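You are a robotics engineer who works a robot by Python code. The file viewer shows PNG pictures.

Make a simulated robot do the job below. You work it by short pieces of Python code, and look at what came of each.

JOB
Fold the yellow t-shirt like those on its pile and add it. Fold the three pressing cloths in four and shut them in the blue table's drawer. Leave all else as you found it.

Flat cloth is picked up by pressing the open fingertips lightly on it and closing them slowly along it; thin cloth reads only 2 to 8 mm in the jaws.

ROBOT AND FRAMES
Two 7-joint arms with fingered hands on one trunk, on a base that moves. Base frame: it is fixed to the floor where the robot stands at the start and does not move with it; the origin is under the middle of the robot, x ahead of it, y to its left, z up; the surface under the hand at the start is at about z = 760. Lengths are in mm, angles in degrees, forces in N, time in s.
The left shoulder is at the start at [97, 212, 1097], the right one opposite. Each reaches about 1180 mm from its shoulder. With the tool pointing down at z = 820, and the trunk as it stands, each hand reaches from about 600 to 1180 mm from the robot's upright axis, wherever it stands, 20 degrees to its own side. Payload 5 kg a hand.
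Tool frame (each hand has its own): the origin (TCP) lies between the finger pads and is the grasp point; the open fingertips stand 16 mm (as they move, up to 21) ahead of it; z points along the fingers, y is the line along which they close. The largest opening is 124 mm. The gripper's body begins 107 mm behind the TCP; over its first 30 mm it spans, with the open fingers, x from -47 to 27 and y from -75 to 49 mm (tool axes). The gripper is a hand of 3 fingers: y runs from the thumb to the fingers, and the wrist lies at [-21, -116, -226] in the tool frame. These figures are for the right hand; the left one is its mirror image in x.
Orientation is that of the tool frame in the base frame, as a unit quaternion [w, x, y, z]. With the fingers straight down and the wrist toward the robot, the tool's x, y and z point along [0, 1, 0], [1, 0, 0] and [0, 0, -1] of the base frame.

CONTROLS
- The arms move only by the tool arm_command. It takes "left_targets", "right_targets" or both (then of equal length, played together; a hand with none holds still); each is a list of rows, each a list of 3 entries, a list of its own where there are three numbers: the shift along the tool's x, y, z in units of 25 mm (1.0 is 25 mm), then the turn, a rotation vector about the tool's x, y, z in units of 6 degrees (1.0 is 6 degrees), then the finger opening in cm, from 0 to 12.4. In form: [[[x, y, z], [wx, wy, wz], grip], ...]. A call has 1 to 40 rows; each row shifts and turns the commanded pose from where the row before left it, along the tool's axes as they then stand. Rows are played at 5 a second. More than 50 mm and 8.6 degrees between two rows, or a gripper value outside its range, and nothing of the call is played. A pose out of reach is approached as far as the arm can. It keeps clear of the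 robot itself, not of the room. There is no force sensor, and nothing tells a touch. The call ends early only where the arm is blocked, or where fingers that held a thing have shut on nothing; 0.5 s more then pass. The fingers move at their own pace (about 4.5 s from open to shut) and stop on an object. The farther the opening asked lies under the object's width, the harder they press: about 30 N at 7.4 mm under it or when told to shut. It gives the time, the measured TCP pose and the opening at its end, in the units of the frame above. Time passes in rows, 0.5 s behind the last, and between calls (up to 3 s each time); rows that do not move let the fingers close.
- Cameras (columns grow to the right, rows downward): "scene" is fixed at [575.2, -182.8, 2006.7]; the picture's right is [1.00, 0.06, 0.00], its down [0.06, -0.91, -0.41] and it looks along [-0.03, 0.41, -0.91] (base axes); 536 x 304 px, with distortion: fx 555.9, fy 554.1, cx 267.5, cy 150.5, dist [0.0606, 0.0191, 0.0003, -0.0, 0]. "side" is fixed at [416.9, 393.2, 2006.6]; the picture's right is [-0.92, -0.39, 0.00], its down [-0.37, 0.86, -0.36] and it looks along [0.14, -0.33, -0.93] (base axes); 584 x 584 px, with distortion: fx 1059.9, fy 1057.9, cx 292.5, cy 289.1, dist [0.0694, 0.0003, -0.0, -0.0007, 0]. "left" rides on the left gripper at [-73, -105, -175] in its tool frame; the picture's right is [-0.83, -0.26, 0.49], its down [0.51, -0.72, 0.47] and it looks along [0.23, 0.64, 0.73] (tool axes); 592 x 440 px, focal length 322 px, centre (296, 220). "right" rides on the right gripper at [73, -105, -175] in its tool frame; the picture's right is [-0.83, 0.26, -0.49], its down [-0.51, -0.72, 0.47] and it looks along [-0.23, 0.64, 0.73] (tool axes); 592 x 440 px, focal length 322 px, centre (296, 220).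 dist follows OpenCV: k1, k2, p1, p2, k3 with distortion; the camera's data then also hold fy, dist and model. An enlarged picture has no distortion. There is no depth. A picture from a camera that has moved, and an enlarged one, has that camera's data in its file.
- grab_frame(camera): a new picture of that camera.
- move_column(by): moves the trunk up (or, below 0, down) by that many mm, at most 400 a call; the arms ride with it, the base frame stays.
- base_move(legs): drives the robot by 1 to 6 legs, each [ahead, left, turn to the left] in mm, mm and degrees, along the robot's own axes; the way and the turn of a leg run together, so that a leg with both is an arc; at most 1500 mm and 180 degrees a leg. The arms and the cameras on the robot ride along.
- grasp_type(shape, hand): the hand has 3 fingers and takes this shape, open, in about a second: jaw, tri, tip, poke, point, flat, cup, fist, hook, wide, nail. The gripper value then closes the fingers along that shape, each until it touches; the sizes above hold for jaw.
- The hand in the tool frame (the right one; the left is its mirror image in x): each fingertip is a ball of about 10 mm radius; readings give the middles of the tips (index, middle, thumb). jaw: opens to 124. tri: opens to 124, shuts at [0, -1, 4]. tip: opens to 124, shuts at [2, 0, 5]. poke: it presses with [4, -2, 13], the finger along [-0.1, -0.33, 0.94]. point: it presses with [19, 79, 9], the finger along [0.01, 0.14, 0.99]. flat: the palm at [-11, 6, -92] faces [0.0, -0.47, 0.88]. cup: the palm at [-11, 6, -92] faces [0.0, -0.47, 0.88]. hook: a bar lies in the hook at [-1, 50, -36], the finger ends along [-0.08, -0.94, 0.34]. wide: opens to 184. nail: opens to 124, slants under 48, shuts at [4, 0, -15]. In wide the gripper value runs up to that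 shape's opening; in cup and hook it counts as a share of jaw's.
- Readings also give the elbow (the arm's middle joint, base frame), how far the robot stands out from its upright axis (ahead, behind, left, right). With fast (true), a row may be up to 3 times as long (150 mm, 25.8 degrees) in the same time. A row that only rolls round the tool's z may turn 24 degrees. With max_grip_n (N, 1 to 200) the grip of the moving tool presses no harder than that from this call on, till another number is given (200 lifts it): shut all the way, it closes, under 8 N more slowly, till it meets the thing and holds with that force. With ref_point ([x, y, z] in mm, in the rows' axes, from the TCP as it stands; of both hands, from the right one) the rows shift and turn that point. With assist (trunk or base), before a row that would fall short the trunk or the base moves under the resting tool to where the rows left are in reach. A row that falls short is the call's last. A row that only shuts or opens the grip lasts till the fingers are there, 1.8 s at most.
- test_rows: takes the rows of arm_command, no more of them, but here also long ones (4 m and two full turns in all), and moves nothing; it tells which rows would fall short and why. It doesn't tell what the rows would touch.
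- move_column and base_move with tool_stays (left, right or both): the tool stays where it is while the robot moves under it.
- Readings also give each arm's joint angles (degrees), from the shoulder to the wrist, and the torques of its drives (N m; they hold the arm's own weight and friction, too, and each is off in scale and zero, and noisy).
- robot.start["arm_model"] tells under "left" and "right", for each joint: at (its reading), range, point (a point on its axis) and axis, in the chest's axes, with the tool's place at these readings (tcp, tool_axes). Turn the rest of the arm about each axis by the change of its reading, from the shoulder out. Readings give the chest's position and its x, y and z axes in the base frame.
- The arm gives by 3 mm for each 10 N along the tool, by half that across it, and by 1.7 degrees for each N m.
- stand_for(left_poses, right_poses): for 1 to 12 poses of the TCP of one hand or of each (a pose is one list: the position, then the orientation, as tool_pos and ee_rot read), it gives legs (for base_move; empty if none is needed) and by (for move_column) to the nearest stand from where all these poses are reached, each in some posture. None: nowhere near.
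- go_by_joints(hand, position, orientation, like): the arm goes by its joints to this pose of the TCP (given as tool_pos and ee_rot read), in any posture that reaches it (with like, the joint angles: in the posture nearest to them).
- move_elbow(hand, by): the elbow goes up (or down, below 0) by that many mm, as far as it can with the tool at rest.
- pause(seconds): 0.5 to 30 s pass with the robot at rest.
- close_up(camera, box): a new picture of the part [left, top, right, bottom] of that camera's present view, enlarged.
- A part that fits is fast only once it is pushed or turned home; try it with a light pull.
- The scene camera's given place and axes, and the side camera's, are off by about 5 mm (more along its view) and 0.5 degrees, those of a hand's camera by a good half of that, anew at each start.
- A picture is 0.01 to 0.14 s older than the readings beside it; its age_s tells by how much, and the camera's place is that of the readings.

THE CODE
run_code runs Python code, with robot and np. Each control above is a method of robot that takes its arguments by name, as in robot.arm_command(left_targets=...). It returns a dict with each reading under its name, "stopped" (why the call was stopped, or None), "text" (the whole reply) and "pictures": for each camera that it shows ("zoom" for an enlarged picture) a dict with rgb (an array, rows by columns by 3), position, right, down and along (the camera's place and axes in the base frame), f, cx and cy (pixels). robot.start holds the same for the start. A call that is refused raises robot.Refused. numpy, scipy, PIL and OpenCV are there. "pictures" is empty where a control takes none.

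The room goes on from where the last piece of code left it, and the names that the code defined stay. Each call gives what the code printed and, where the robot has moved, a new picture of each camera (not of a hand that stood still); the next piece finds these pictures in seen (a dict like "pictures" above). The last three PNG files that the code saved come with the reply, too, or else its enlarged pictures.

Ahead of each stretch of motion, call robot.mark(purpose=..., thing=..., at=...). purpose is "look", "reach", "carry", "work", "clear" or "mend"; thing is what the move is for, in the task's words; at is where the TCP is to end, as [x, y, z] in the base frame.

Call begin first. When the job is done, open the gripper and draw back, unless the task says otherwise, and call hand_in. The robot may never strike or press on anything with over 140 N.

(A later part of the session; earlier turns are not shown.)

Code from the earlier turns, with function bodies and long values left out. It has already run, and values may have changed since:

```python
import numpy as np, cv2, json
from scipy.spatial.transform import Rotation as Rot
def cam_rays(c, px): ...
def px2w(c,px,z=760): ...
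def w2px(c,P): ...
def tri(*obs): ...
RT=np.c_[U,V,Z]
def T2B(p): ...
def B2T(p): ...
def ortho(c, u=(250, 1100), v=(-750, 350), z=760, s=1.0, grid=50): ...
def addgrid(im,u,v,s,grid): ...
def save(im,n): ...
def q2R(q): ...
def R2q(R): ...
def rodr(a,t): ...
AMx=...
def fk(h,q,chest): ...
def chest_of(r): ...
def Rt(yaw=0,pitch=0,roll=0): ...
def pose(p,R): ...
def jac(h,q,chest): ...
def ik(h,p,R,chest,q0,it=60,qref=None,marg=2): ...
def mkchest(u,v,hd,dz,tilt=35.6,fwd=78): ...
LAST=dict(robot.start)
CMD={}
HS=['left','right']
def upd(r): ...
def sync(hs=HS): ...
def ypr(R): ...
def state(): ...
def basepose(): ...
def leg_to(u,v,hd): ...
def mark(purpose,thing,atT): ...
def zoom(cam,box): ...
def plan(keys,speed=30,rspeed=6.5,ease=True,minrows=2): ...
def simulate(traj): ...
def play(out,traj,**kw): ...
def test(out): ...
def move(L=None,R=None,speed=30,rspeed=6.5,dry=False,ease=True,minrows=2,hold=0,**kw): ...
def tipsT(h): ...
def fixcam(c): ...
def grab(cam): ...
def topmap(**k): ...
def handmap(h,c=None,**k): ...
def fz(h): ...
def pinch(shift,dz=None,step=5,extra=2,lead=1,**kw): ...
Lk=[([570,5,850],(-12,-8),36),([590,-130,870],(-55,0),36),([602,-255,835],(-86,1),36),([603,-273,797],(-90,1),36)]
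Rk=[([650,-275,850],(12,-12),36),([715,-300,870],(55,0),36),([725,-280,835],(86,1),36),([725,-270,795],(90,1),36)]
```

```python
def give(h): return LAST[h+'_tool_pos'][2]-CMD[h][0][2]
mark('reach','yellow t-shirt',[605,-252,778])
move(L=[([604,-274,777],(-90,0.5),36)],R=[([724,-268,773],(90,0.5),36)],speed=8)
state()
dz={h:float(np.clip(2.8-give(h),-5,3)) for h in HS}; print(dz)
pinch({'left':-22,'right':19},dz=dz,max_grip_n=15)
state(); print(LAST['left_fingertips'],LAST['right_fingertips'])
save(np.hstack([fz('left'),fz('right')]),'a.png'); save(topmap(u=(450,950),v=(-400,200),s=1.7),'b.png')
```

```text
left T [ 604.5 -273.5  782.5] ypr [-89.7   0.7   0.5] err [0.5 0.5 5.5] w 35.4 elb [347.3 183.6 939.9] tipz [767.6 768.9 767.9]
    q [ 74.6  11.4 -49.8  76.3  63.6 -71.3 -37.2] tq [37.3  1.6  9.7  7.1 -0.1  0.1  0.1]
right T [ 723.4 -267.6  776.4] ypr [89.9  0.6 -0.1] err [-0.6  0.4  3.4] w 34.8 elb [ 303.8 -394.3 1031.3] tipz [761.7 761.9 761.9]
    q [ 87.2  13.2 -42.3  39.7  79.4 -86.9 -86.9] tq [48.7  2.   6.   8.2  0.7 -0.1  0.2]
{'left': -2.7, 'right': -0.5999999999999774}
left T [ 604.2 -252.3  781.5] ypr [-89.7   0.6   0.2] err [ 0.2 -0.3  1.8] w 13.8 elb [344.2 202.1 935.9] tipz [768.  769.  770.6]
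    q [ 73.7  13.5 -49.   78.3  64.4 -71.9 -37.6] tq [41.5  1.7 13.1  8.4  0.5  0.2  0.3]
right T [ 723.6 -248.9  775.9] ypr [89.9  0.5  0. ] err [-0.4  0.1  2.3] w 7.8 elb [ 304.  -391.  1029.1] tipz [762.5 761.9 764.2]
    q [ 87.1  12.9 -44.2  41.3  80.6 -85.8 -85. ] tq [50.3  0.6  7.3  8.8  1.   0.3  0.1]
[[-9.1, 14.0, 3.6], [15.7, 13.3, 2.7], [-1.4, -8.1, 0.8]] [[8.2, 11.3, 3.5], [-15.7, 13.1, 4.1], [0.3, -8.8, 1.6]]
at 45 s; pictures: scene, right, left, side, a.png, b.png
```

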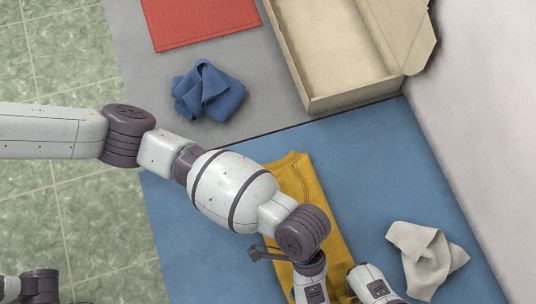

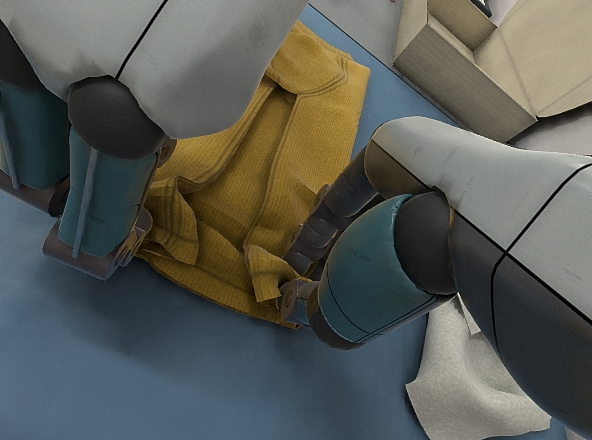

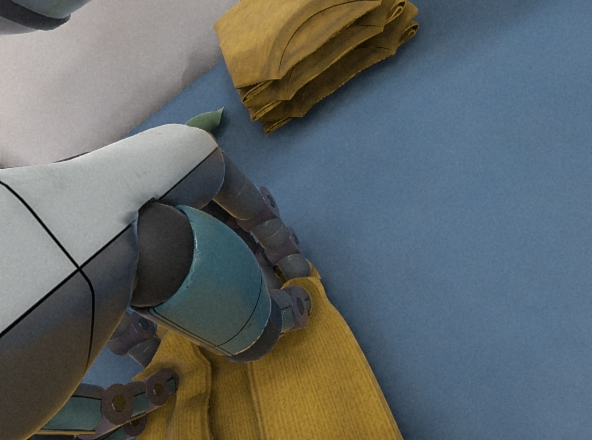

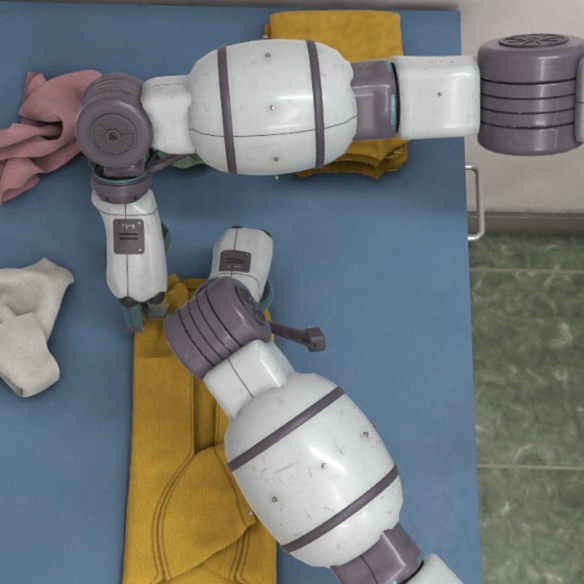

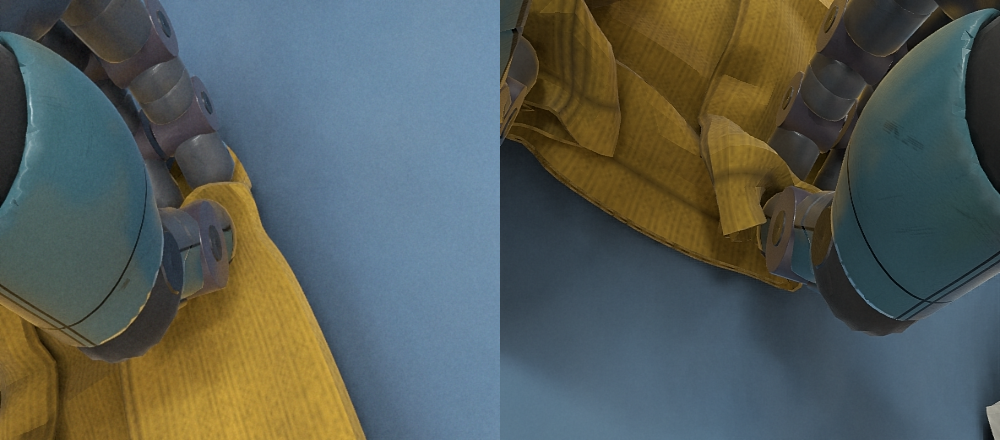

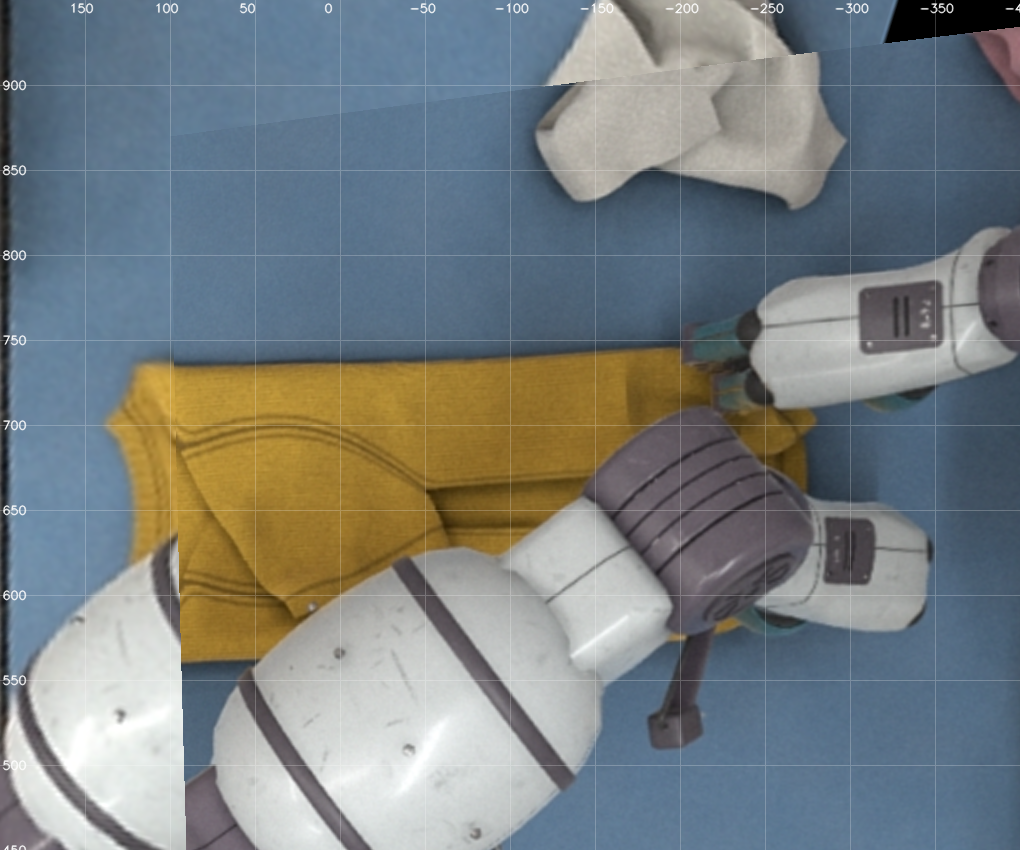

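```python
mark('work','yellow t-shirt',[590,64,808])
vz=[(-246,820,0),(-200,888,3),(-95,920,10),(-5,890,17),(48,835,22),(64,808,25)]
fr=[0,0.15,0.5,0.8,0.95,1]
Lk=[([604-14*f,v-1,z+3],(-90+3*f,p),0) for (v,z,p),f in zip(vz,fr)]
Rk=[([724-14*f,v+2,z-2],(90+3*f,-p*0.85),0) for (v,z,p),f in zip(vz,fr)]
move(L=Lk,R=Rk,speed=[18,26,30,30,24,14])
state()
save(np.hstack([fz('left'),fz('right')]),'a.png'); save(topmap(u=(450,950),v=(-400,200),s=1.7),'b.png')
```

```text
left T [591.   63.5 810.5] ypr [-86.7  24.8  -0.2] err [ 1.   0.5 -0.5] w 8.7 elb [198.8 439.8 905.9] tipz [802.6 802.  796.5]
    q [ 49.4  39.4 -19.5  92.4  98.2 -70.1 -64.4] tq [32.2 17.  14.8  9.   1.3  0.7  0.3]
right T [710.1  66.9 806. ] ypr [ 92.8 -21.   -0.3] err [0.1 0.9 0. ] w 7.2 elb [ 364.6 -201.1 1118.9] tipz [788.  787.8 797.7]
    q [101.2  -9.6 -83.4  38.1  86.4 -74.3 -57.6] tq [52.5 -5.7 10.7  4.1  0.7  0.4  0. ]
at 49 s; pictures: scene, right, left, side, a.png, b.png
```

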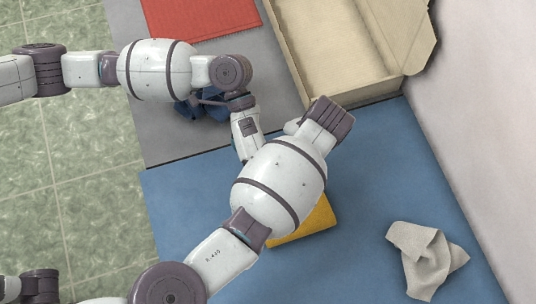

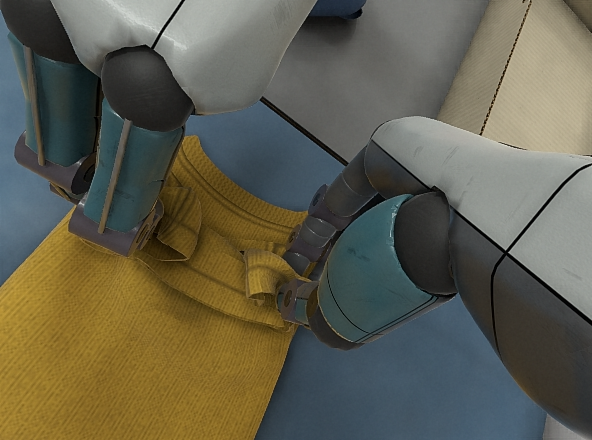

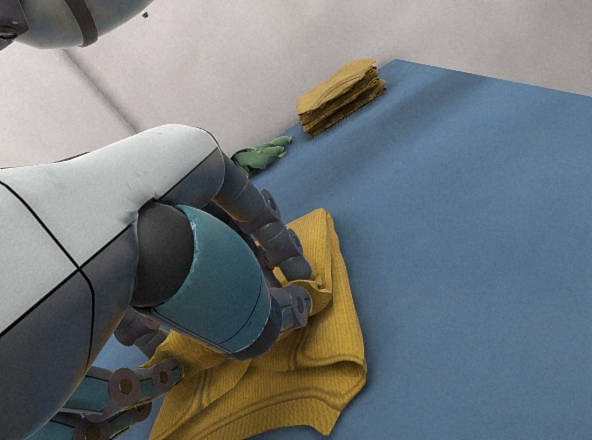

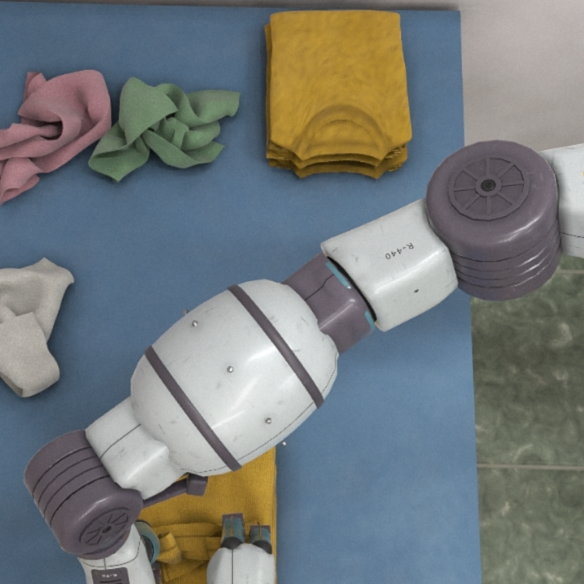

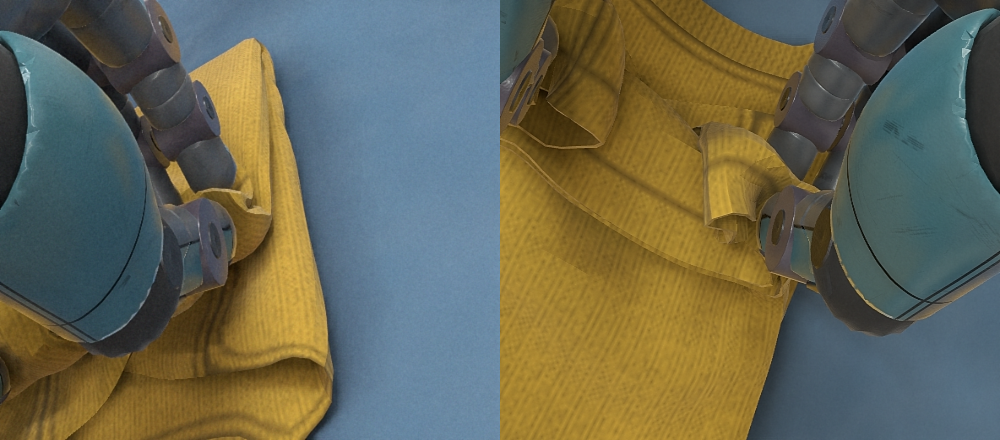

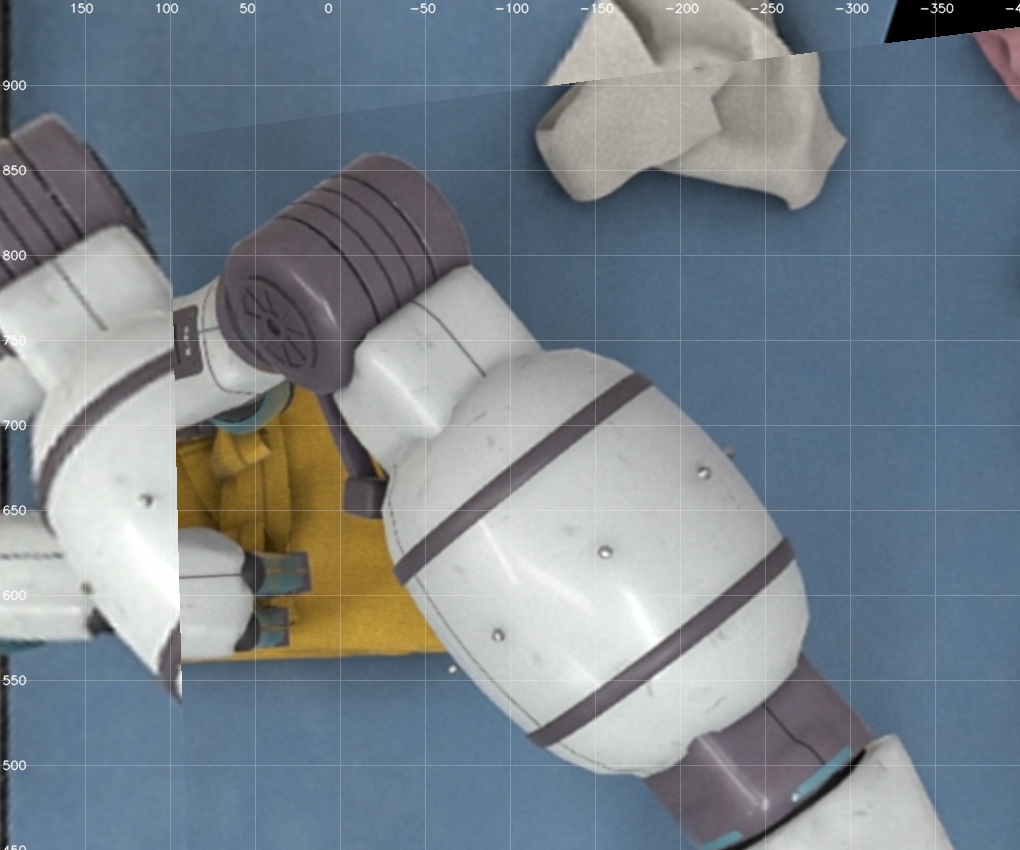

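```python
c=fixcam(grab('scene')); print('fold',B2T(px2w(c,[[267,247],[337,224]],775)))
mark('clear','yellow t-shirt',[591,62,818])
move(L=[([591,64,817],(-87,10),50),([591,60,820],(-87,-8),50)],R=[([710,67,813],(93,-8),50),([710,62,815],(93,10),50)],speed=4,rspeed=4)
state()
save(np.hstack([fz('left'),fz('right')]),'a.png'); save(topmap(u=(450,950),v=(-400,200),s=1.7),'b.png')
```

```text
fold [[569.5 -78.7 775. ]
 [738.4 -77.3 775. ]]
left T [591.3  60.5 819.3] ypr [-86.9  -8.   -0.1] err [ 0.3  0.5 -0.7] w 50.1 elb [278.4 424.  962. ] tipz [799.5 799.6 811. ]
    q [ 65.1  40.3 -37.   97.7  73.2 -83.7 -41.2] tq [37.9 12.  18.4  7.4  0.6  0.7  0.2]
right T [709.7  61.6 814.7] ypr [93.  10.  -0.3] err [-0.3 -0.4 -0.3] w 47.1 elb [ 347.5 -292.1 1070.9] tipz [805.8 806.3 794.3]
    q [ 94.7   1.4 -73.4  45.  107.9 -65.8 -73.5] tq [53.7 -5.8 11.3  5.9  1.4  0.5  0.3]
at 52 s; pictures: scene, right, left, side, a.png, b.png
```

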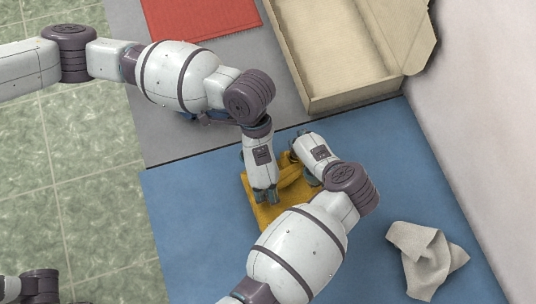

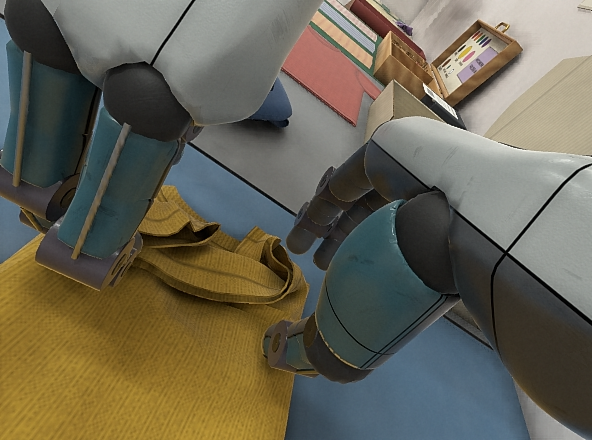

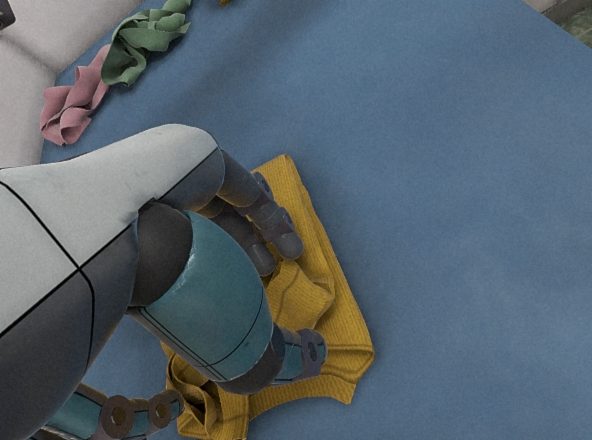

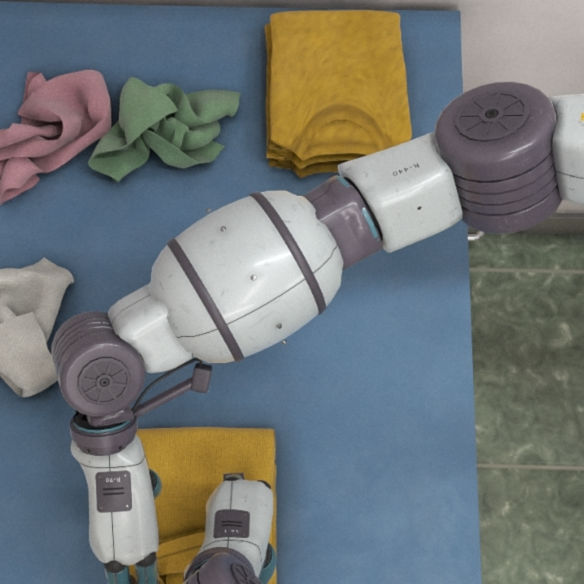

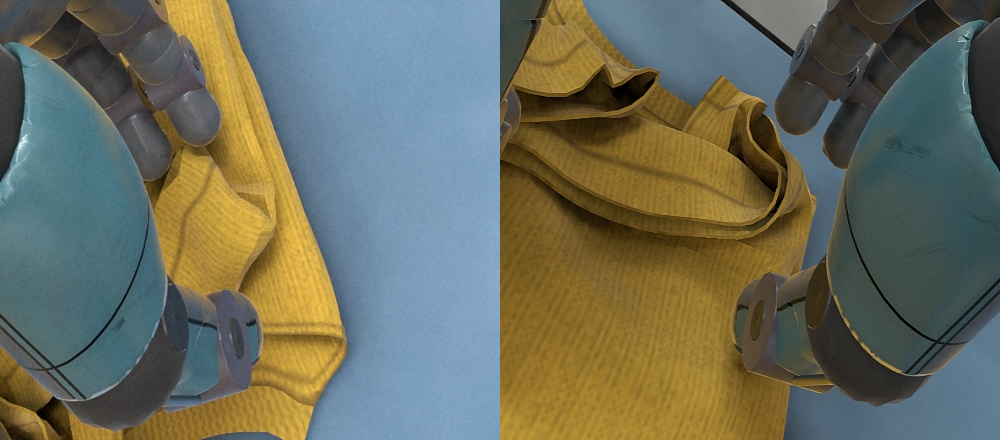

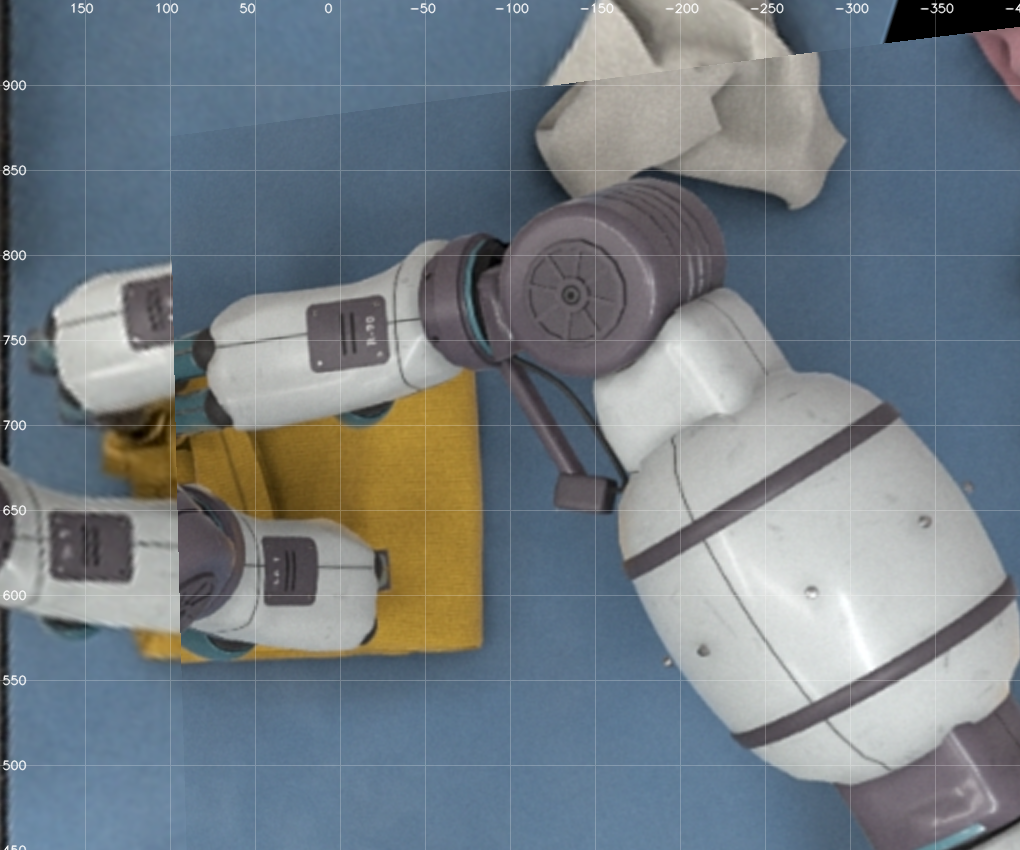

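```python
mark('work','yellow t-shirt',[598,175,822])
move(L=[([596,56,808],(-87,-10),50),([598,85,809],(-87,-10),50),([598,125,813],(-87,-10),50),([598,160,813],(-87,-10),50),([598,180,832],(-87,-10),50)],
     R=[([706,58,803],(93,12),50),([704,87,804],(93,12),50),([703,127,808],(93,12),50),([703,162,808],(93,12),50),([703,182,827],(93,12),50)],speed=[8,12,13,13,15])
state()
save(np.hstack([fz('left'),fz('right')]),'a.png'); save(topmap(u=(450,950),v=(-400,200),s=1.7),'b.png')
```

```text
left T [597.8 180.6 831.6] ypr [-86.9  -9.8  -0.2] err [-0.2  0.6 -0.4] w 50.1 elb [247.3 491.4 998. ] tipz [810.8 810.6 824.4]
    q [ 62.9  49.9 -33.2  96.5  80.  -84.6 -49.1] tq [34.9 17.1 17.5  6.7  0.6  0.5  0.2]
right T [702.7 181.8 826.4] ypr [93.  11.8 -0.1] err [-0.3 -0.2 -0.6] w 48.6 elb [ 359.2 -203.2 1097. ] tipz [818.6 819.  804.9]
    q [ 98.3  -9.2 -81.3  36.4 116.5 -60.2 -73.6] tq [52.1 -7.4 11.4  4.   1.5  0.5  0.1]
at 55 s; pictures: scene, right, left, side, a.png, b.png
```

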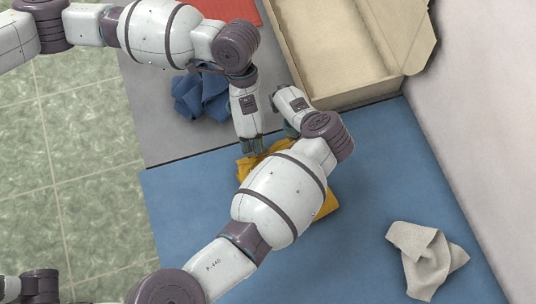

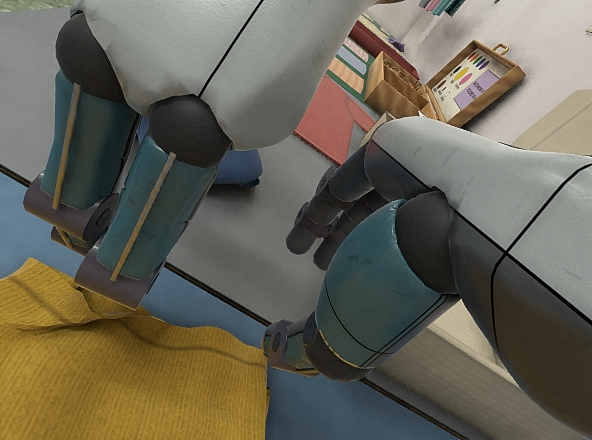

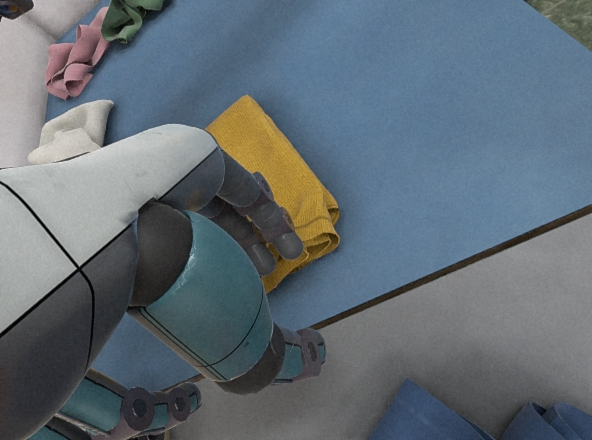

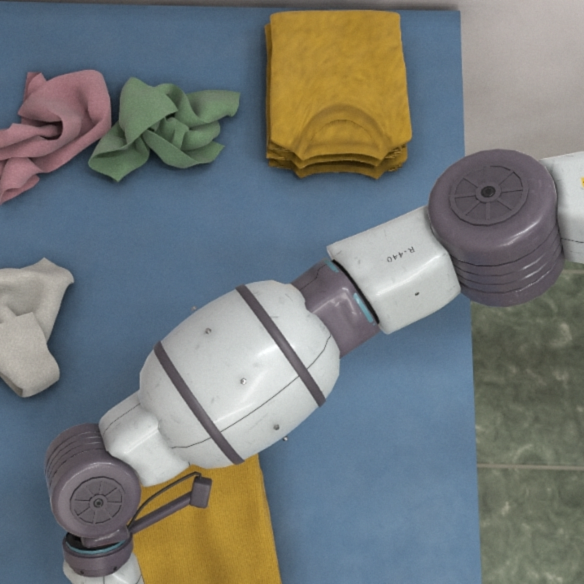

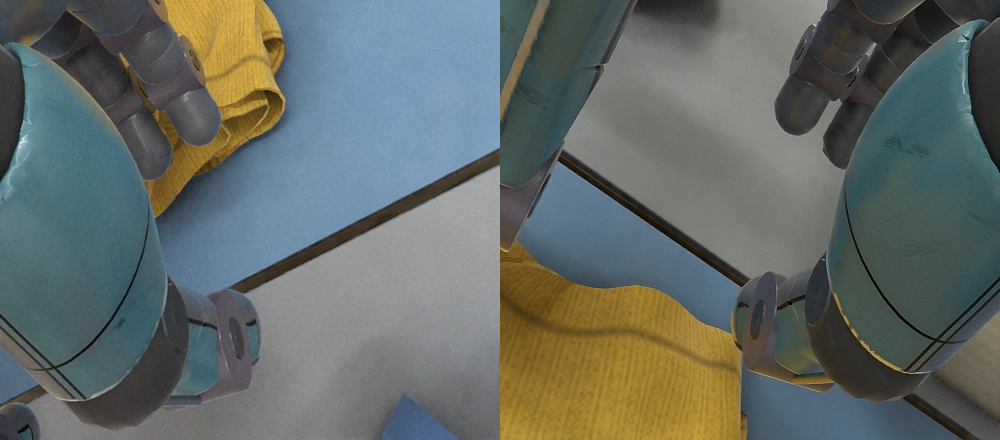

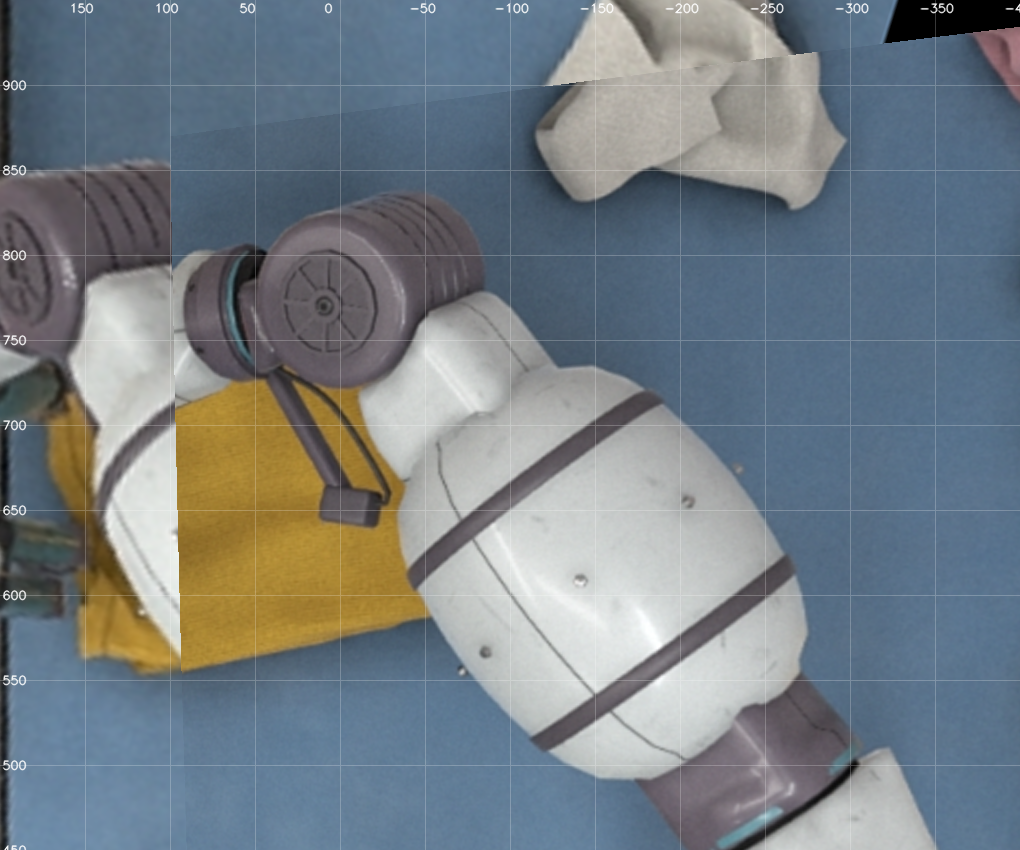

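```python
mark('reach','yellow t-shirt',[520,120,860])
Lk=[([560,185,880],(-60,-3),50),([510,135,870],(-25,0),50)]
Rk=[([690,120,885],(75,6),50),([530,-55,870],(18,0),50)]
move(L=Lk,R=Rk,speed=30,rspeed=7.5)
state()
save(topmap(u=(450,850),v=(-200,220),s=2.4,z=780,grid=25),'b.png')
save(ortho(fixcam(zoom('scene',[210,120,380,270])),u=(450,850),v=(-200,220),s=2.4,z=780,grid=25),'a.png')
```

```text
left T [510.9 135.4 869.6] ypr [-24.8  -0.    0.2] err [ 0.9  0.4 -0.4] w 50.1 elb [149.6 535.7 971. ] tipz [854.7 854.6 856.1]
    q [ 42.7  54.3 -22.  128.9  41.9 -76.6  30. ] tq [23.7 19.2 16.6  6.8 -0.4  1.1  0.1]
right T [530.5 -55.5 869.2] ypr [17.9  0.2 -0.1] err [ 0.5 -0.5 -0.8] w 48.6 elb [ 291.8 -516.4 1212.1] tipz [854.2 854.7 854.9]
    q [ 114.5   29.9 -106.   114.7   43.8  -59.5   73.2] tq [43.   1.  17.4  0.8 -0.8  0.7 -0. ]
at 58 s; pictures: scene, right, left, side, b.png, a.png
```

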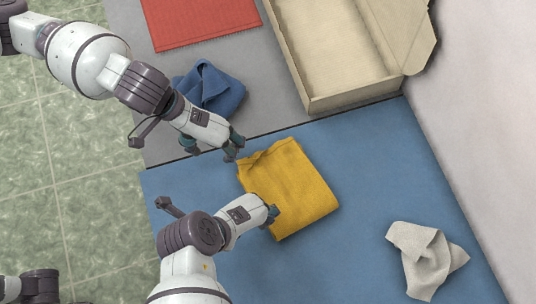

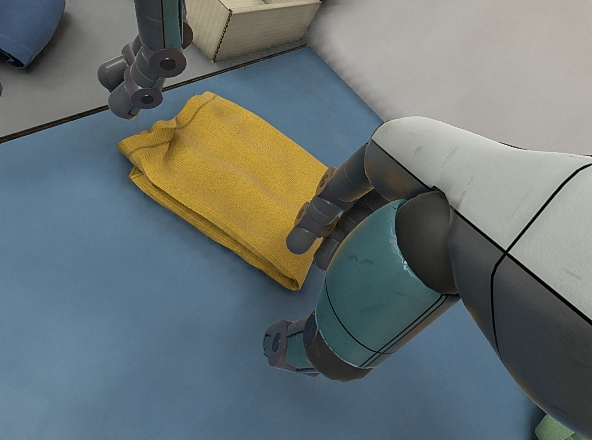

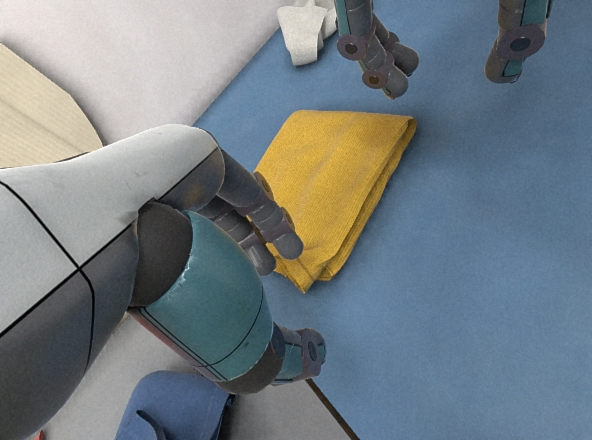

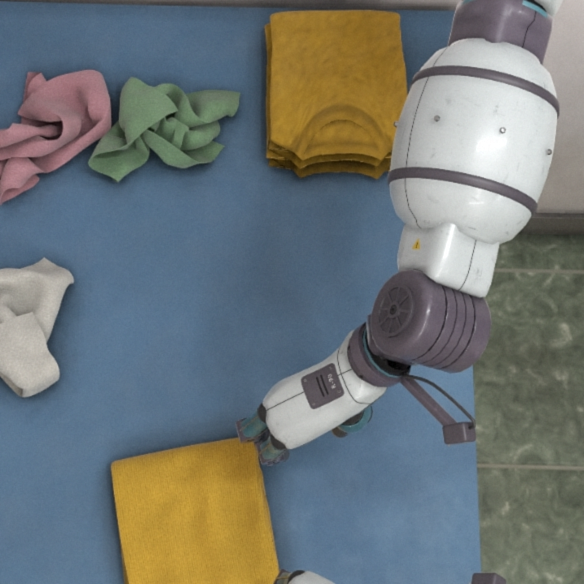

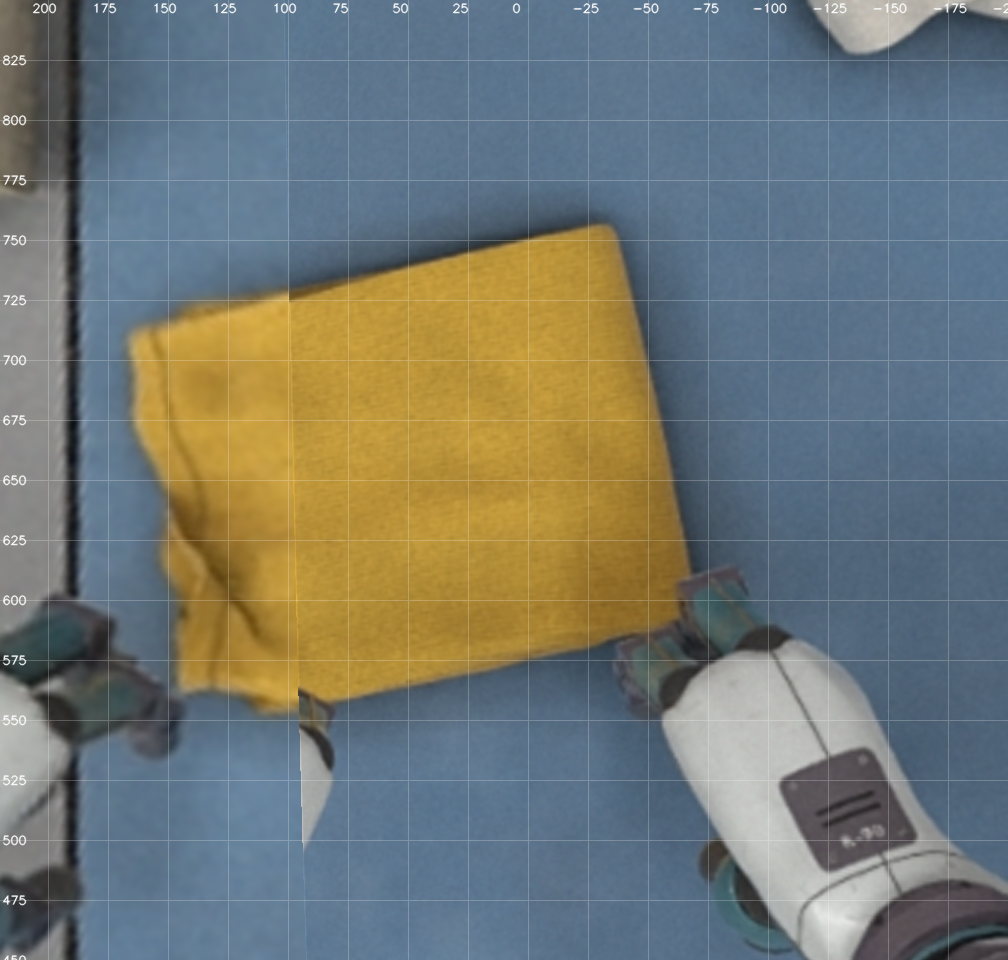

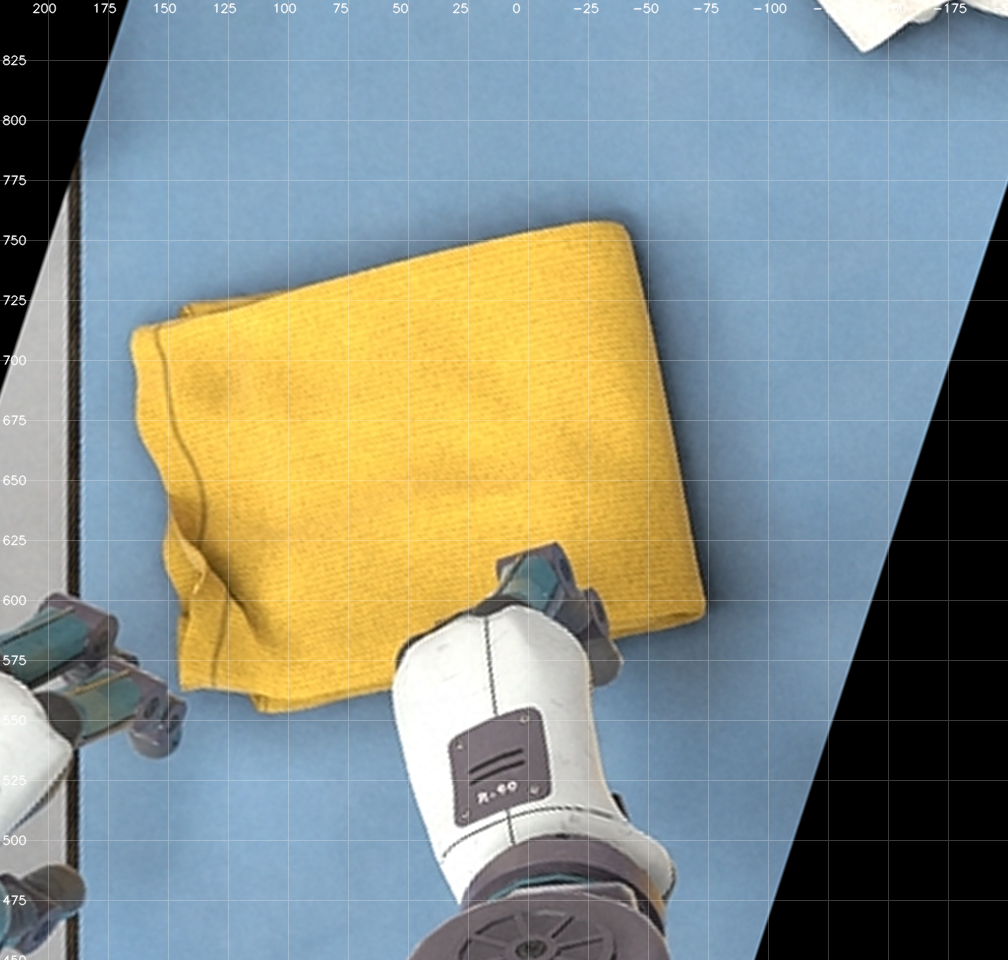

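```python
import copy
WALLV=-690;BACKU=1030;EDGEU=329
def spheres(h,q,chest):
    p,R,pts=fk(h,q,chest); sx=1 if h=='right' else -1
    sh,el,wr=pts[1],pts[3],pts[5]
    L=[('upper',sh+(el-sh)*t,60) for t in (0.5,0.75)]+[('elbow',el,70),('fore',el+(wr-el)*0.25,50),('fore',el+(wr-el)*0.48,76),('fore',el+(wr-el)*0.62,76),('fore',el+(wr-el)*0.85,45),('wrist',wr,58)]
    for n,l,r in [('cam',[73,-105,-175],20),('hand',[-12,-55,-150],38),('hand',[-8,-10,-115],38),('hand',[-5,25,-95],34),('thumb',[5,-45,-85],22)]:
        L.append((n,p+R@(np.array(l)*[sx,1,1]),r))
    return [(n,B2T(c),r) for n,c,r in L]
def boxd(c,lo,hi):
    d=np.maximum(np.maximum(np.array(lo)-c,c-np.array(hi)),0); return np.linalg.norm(d)
OBS={'table':([EDGEU,-690,600],[1030,1200,762]),'wall':([-3000,-2000,0],[3000,WALLV,3000]),'back':([BACKU,-2000,0],[3000,2000,3000]),
     'pile':([404,-645,760],[592,-412,820]),'box':([770,195,760],[1030,560,850]),'bluecloth':([440,250,760],[640,430,820])}
class Sim:
    def __init__(s,chest=None,q=None):
        s.chest=chest or chest_of(LAST); s.q={h:np.array(LAST[h+'_joint angles']) for h in HS}
        if q: s.q.update({k:np.array(v,float) for k,v in q.items()})
        s.cmd={}
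        for h in HS:
            p,R,_=fk(h,s.q[h],s.chest); s.cmd[h]=[p,R,CMD[h][2]] if (chest or q) else list(CMD[h])
    def rebase(s,chest):
        s.chest=chest
        for h in HS:
            p,R,_=fk(h,s.q[h],s.chest); s.cmd[h]=[p,R,s.cmd[h][2]]
    def elbow(s,h,by):
        z0=fk(h,s.q[h],s.chest)[2][3][2]
        for i in range(300):
            p,R,J,pts=jac(h,s.q[h],s.chest)
            if (pts[3][2]-z0-by)*np.sign(by)>=0: break
            n=np.linalg.svd(J)[2][-1]
            if (fk(h,s.q[h]+n,s.chest)[2][3][2]-pts[3][2])*by<0: n=-n
            s.q[h]=ik(h,s.cmd[h][0],s.cmd[h][1],s.chest,s.q[h]+n)[0]
        print(' elbow',h,B2T(pts[3]),s.q[h])
    def move(s,L=None,R=None,name='',**k):
        global CMD
        keys={h:x for h,x in (('left',L),('right',R)) if x}
        old=CMD; CMD=s.cmd
        try: out,traj=plan(keys,**k)
        finally: CMD=old
        N=len(next(iter(traj.values()))); best={}; E={h:0 for h in traj}; lim={h:(999,0) for h in traj}
        for i in range(N):
            for h in traj:
                p,Rm,g=traj[h][i]; s.q[h],e,_=ik(h,p,Rm,s.chest,s.q[h]); E[h]=max(E[h],e)
                m=np.minimum(s.q[h]-AMx[h]['rng'][:,0],AMx[h]['rng'][:,1]-s.q[h]); lim[h]=min(lim[h],(round(m.min(),0),int(m.argmin())+1))
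            SP={h:spheres(h,s.q[h],s.chest) for h in HS}
            for h in HS:
                for n,c,r in SP[h]:
                    for o,(lo,hi) in OBS.items():
                        d=boxd(c,lo,hi)-r
                        if d<best.get((h,o),(1e9,))[0]: best[(h,o)]=(d,n,i)
            for n,c,r in SP['left']:
                for n2,c2,r2 in SP['right']:
                    d=np.linalg.norm(c-c2)-r-r2
                    if d<best.get(('L','R'),(1e9,))[0]: best[('L','R')]=(d,n+'/'+n2,i)
        for h in traj: s.cmd[h]=list(traj[h][-1])
        print(name,N,'rows |',', '.join(f'{a[0]}-{b}:{d:.0f}({n},{i})' for (a,b),(d,n,i) in best.items() if d<60))
        for h in traj: print('    ',h,'err %.1f'%E[h],'lim',lim[h],'q',s.q[h].round(),'elb',B2T(fk(h,s.q[h],s.chest)[2][3]).round())
def ypr_of(M): return tuple(ypr(M))
def sand(turn,pitch,yaw=0):
    # closing axis tilted by pitch, then turned about the tool's y so that the wrist leans to the left (+v) by turn
    return ypr_of(Rt(yaw,pitch)@Rot.from_euler('y',-turn,degrees=True).as_matrix())
print(B2T(Rt(*sand(20,0))@[0,0,-100]),sand(20,0),sand(20,65),sand(40,65))
def chest_at(u,v,hd,z=1251,tilt=27.0,fwd=52):
    Rz=RT@Rot.from_euler('z',hd,degrees=True).as_matrix()
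    return (T2B([u,v,0])+Rz@np.array([fwd,0,z]),Rz@Rot.from_euler('y',tilt,degrees=True).as_matrix())
s=Sim(); s.elbow('right',-290)
s.move(L=[([654,103,790],(-14,0),57)],R=[([678,-12,781],(36,0),57)],name='press')
s.move(L=[([383,-110,790],(-26,0),57)],R=[([383,-228,781],(24,0),57)],name='drag')
s.move(L=[([340,-100,850],(-26,20),57),([250,-70,790],sand(35,65),57),([312,-110,765],sand(35,65),57)],R=[([340,-228,850],(10,20),57),([250,-230,790],sand(10,65),57),([312,-250,765],sand(10,65),57)],name='edge')
```

```text
[-0.  34.2 94. ] (np.float64(3.4606229752067765e-16), np.float64(-2.767664128621188e-16), np.float64(-19.99999999999999)) (np.float64(-18.2561240109003), np.float64(66.33764670568344), np.float64(-8.310871731316885)) (np.float64(-37.252354580588026), np.float64(70.34264273644777), np.float64(-15.76270025699485))
 elbow right [ 194.1 -446.   921.9] [ 69.7  22.4 -54.2 114.7  29.1 -86.7  36.4]
press 8 rows | L-R:34(cam/cam,7)
     left err 0.2 lim (np.float64(17.0), 4) q [ 53.  39. -30. 106.  30. -74.  30.] elb [219. 432. 914.]
     right err 0.2 lim (np.float64(30.0), 6) q [ 77.  13. -58.  81.  42. -64.   7.] elb [ 257. -376.  948.]
drag 14 rows | r-wall:2(elbow,13), L-R:34(cam/cam,4)
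     left err 0.2 lim (np.float64(12.0), 4) q [ 45.  27. -48. 132.   9. -92.  42.] elb [164. 343. 831.]
     right err 0.2 lim (np.float64(14.0), 4) q [ 51.  52. -49. 130.  34. -66.  29.] elb [ -13. -618.  961.]
edge 17 rows | l-table:60(hand,16), r-wall:-13(elbow,4), L-R:38(cam/cam,0)
     left err 35.9 lim (np.float64(2.0), 4) q [  11.   33.  -50.  117. -115.  -44.  135.] elb [-72. 429. 834.]
     right err 56.2 lim (np.float64(2.0), 4) q [ 10.  45. -48. 122. -98. -61. 109.] elb [-231. -538.  892.]
at 58 s; pictures: none, as the robot has not moved
```

```python
def trial(st,vc=-170,pit=85,tl=35,tr=12,z=1251,tilt=27,fwd=52):
    print('=== stand',st,vc,pit,z)
    s=Sim(); s.elbow('right',-330); s.rebase(chest_at(*st))
    s.move(L=[([654,103,790],(-14,0),57)],R=[([678,-12,781],(36,0),57)],name='press')
    s.move(L=[([383,vc+59,790],(-26,0),57)],R=[([383,vc-59,781],(24,0),57)],name='drag')
    s.move(L=[([340,vc+70,850],(-26,20),57),([240,vc+100,800],sand(tl,pit-15),57)],R=[([340,vc-65,850],(10,20),57),([240,vc-65,800],sand(tr,pit-15),57)],name='round')
    if z!=1251:
        ch=chest_at(*st,z=z,tilt=tilt,fwd=fwd)
        for k in range(1,11):
            c=chest_at(*st,z=1251+(z-1251)*k/10,tilt=27+(tilt-27)*k/10,fwd=52+(fwd-52)*k/10); s.chest=c
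            for h in HS: s.q[h]=ik(h,s.cmd[h][0],s.cmd[h][1],c,s.q[h])[0]
    s.move(L=[([312,vc+75,755],sand(tl,pit),57)],R=[([312,vc-75,755],sand(tr,pit),57)],name='edge')
    if z!=1251:
        s.rebase(chest_at(*st))
    s.move(L=[([380,vc+40,960],sand(tl,45),0),([410,-455,1010],sand(tl,25),0)],R=[([380,vc-110,960],sand(tr,45),0),([410,-605,1010],sand(tr,25),0)],name='carry')
    s.move(L=[([510,-455,940],sand(tl,0),0),([575,-455,865],sand(tl,-20),0)],R=[([510,-605,940],sand(tr,0),0),([575,-605,865],sand(tr,-20),0)],name='lay')
trial((-270,0,-15))
trial((-270,0,-15),z=1050,tilt=39,fwd=90)
trial((-250,50,-25),vc=-120)
```

```text
=== stand (-270, 0, -15) -170 85 1251
 elbow right [ 172.6 -403.9  880.9] [ 63.2  17.3 -46.2 114.7  24.4 -90.6  28.8]
press 13 rows | L-R:34(cam/cam,12)
     left err 0.1 lim (np.float64(17.0), 4) q [ 63.  36. -29.  84.  33. -68.  22.] elb [174. 379. 942.]
     right err 0.1 lim (np.float64(13.0), 2) q [ 87. -10. -47.  37.  47. -55. -20.] elb [ 174. -228. 1033.]
drag 14 rows | L-R:34(cam/cam,4)
     left err 0.2 lim (np.float64(27.0), 4) q [ 52.  29. -41. 117.  18. -85.  38.] elb [108. 334. 864.]
     right err 0.1 lim (np.float64(16.0), 2) q [ 58.  31. -42. 109.  40. -71.   9.] elb [ -88. -505.  894.]
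round 14 rows | L-R:39(cam/cam,0)
     left err 0.1 lim (np.float64(8.0), 4) q [   7.   32.  -35.  118. -122.  -39.  143.] elb [-198.  441.  838.]
     right err 0.1 lim (np.float64(3.0), 2) q [ -3. -20.   4. 118. -54.  28.  36.] elb [-403.  -14.  835.]
edge 5 rows | l-table:59(hand,4), L-R:48(cam/cam,4)
     left err 0.0 lim (np.float64(18.0), 7) q [  22.   29.  -43.   97. -137.  -54.  154.] elb [-103.  394.  812.]
     right err 0.0 lim (np.float64(3.0), 2) q [ 11. -20.   9.  96. -34.  48.  18.] elb [-305.  -44.  799.]
carry 20 rows | r-wall:22(elbow,19), L-R:45(cam/cam,2)
     left err 187.6 lim (np.float64(2.0), 2) q [  39.  -21.   -8.  105. -162.   47.  170.] elb [-73. -16. 814.]
     right err 0.3 lim (np.float64(3.0), 2) q [ 52.  46.  -8. 109.  37. -61.   5.] elb [-179. -598.  954.]
lay 11 rows | r-wall:22(elbow,0)
     left err 229.7 lim (np.float64(2.0), 2) q [  76.  -21.   22.   51. -162.   62.  170.] elb [162. -61. 972.]
     right err 0.0 lim (np.float64(34.0), 6) q [ 92.  21. -36.  42.  35. -79. -15.] elb [ 113. -481. 1079.]
=== stand (-270, 0, -15) -170 85 1050
 elbow right [ 172.6 -403.9  880.9] [ 63.2  17.3 -46.2 114.7  24.4 -90.6  28.8]
press 13 rows | L-R:34(cam/cam,12)
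     left err 0.1 lim (np.float64(17.0), 4) q [ 63.  36. -29.  84.  33. -68.  22.] elb [174. 379. 942.]
     right err 0.1 lim (np.float64(13.0), 2) q [ 87. -10. -47.  37.  47. -55. -20.] elb [ 174. -228. 1033.]
drag 14 rows | L-R:34(cam/cam,4)
     left err 0.2 lim (np.float64(27.0), 4) q [ 52.  29. -41. 117.  18. -85.  38.] elb [108. 334. 864.]
     right err 0.1 lim (np.float64(16.0), 2) q [ 58.  31. -42. 109.  40. -71.   9.] elb [ -88. -505.  894.]
round 14 rows | L-R:39(cam/cam,0)
     left err 0.1 lim (np.float64(8.0), 4) q [   7.   32.  -35.  118. -122.  -39.  143.] elb [-198.  441.  838.]
     right err 0.1 lim (np.float64(3.0), 2) q [ -3. -20.   4. 118. -54.  28.  36.] elb [-403.  -14.  835.]
edge 5 rows | l-table:59(hand,4), L-R:48(cam/cam,4)
     left err 16.5 lim (np.float64(2.0), 4) q [  26.   31.  -31.  128. -122.  -33.  135.] elb [-117.  418.  622.]
     right err 9.8 lim (np.float64(2.0), 4) q [ 15. -18.  -2. 126. -45.  24.  31.] elb [-328.  -50.  606.]
carry 21 rows | r-wall:5(elbow,20), L-R:43(cam/cam,3)
     left err 0.3 lim (np.float64(11.0), 4) q [ 63.  -5. -46. 102. -17. -72.  70.] elb [121.  43. 872.]
     right err 0.2 lim (np.float64(8.0), 2) q [ 53.  50. -11. 109.  38. -58.   9.] elb [-188. -615.  974.]
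lay 11 rows | r-wall:7(elbow,0), L-R:48(cam/cam,1)
     left err 0.0 lim (np.float64(12.0), 2) q [ 79. -11. -25.  54.  20. -71.  60.] elb [200. -19. 983.]
     right err 0.0 lim (np.float64(35.0), 6) q [ 93.  22. -38.  42.  37. -79. -15.] elb [ 111. -486. 1084.]
=== stand (-250, 50, -25) -120 85 1251
 elbow right [ 172.6 -403.9  880.9] [ 63.2  17.3 -46.2 114.7  24.4 -90.6  28.8]
press 14 rows | L-R:34(cam/cam,13)
     left err 0.1 lim (np.float64(16.0), 4) q [ 54.  45. -23.  93.  32. -70.  31.] elb [210. 432. 946.]
     right err 0.1 lim (np.float64(5.0), 2) q [ 89. -18. -49.  30.  51. -54. -28.] elb [ 165. -184. 1054.]
drag 13 rows | L-R:34(cam/cam,4)
     left err 0.1 lim (np.float64(19.0), 4) q [ 44.  38. -33. 125.  18. -85.  44.] elb [149. 407. 879.]
     right err 0.2 lim (np.float64(8.0), 2) q [ 61.  23. -48. 106.  39. -73.   6.] elb [ -96. -434.  884.]
round 14 rows | L-R:39(cam/cam,0)
     left err 0.1 lim (np.float64(3.0), 4) q [  -1.   36.  -32.  121. -118.  -49.  138.] elb [-130.  518.  873.]
     right err 0.2 lim (np.float64(11.0), 2) q [ -3. -12.  -8. 117. -47.  24.  31.] elb [-418.    7.  820.]
edge 5 rows | l-table:59(hand,4), L-R:48(cam/cam,4)
     left err 0.2 lim (np.float64(23.0), 7) q [  14.   33.  -37.  101. -132.  -60.  149.] elb [-56. 462. 834.]
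     right err 0.0 lim (np.float64(3.0), 2) q [ 10. -20.   2.  94. -38.  49.  20.] elb [-298.   17.  801.]
carry 22 rows | r-wall:39(fore,21), L-R:45(cam/cam,2)
     left err 0.2 lim (np.float64(5.0), 4) q [ 62.  -2. -42. 103. -22. -75.  72.] elb [153.  48. 867.]
     right err 0.1 lim (np.float64(4.0), 2) q [ 65.  45. -24. 101.  43. -55.   3.] elb [-195. -569.  985.]
lay 11 rows | r-wall:39(fore,0), L-R:48(cam/cam,10)
     left err 0.0 lim (np.float64(17.0), 2) q [ 76.  -6. -20.  61.  16. -74.  64.] elb [223.  -3. 957.]
     right err 0.8 lim (np.float64(7.0), 4) q [106.   4. -45.   9.  43. -66. -28.] elb [ 149. -383. 1177.]
at 58 s; pictures: none, as the robot has not moved
```

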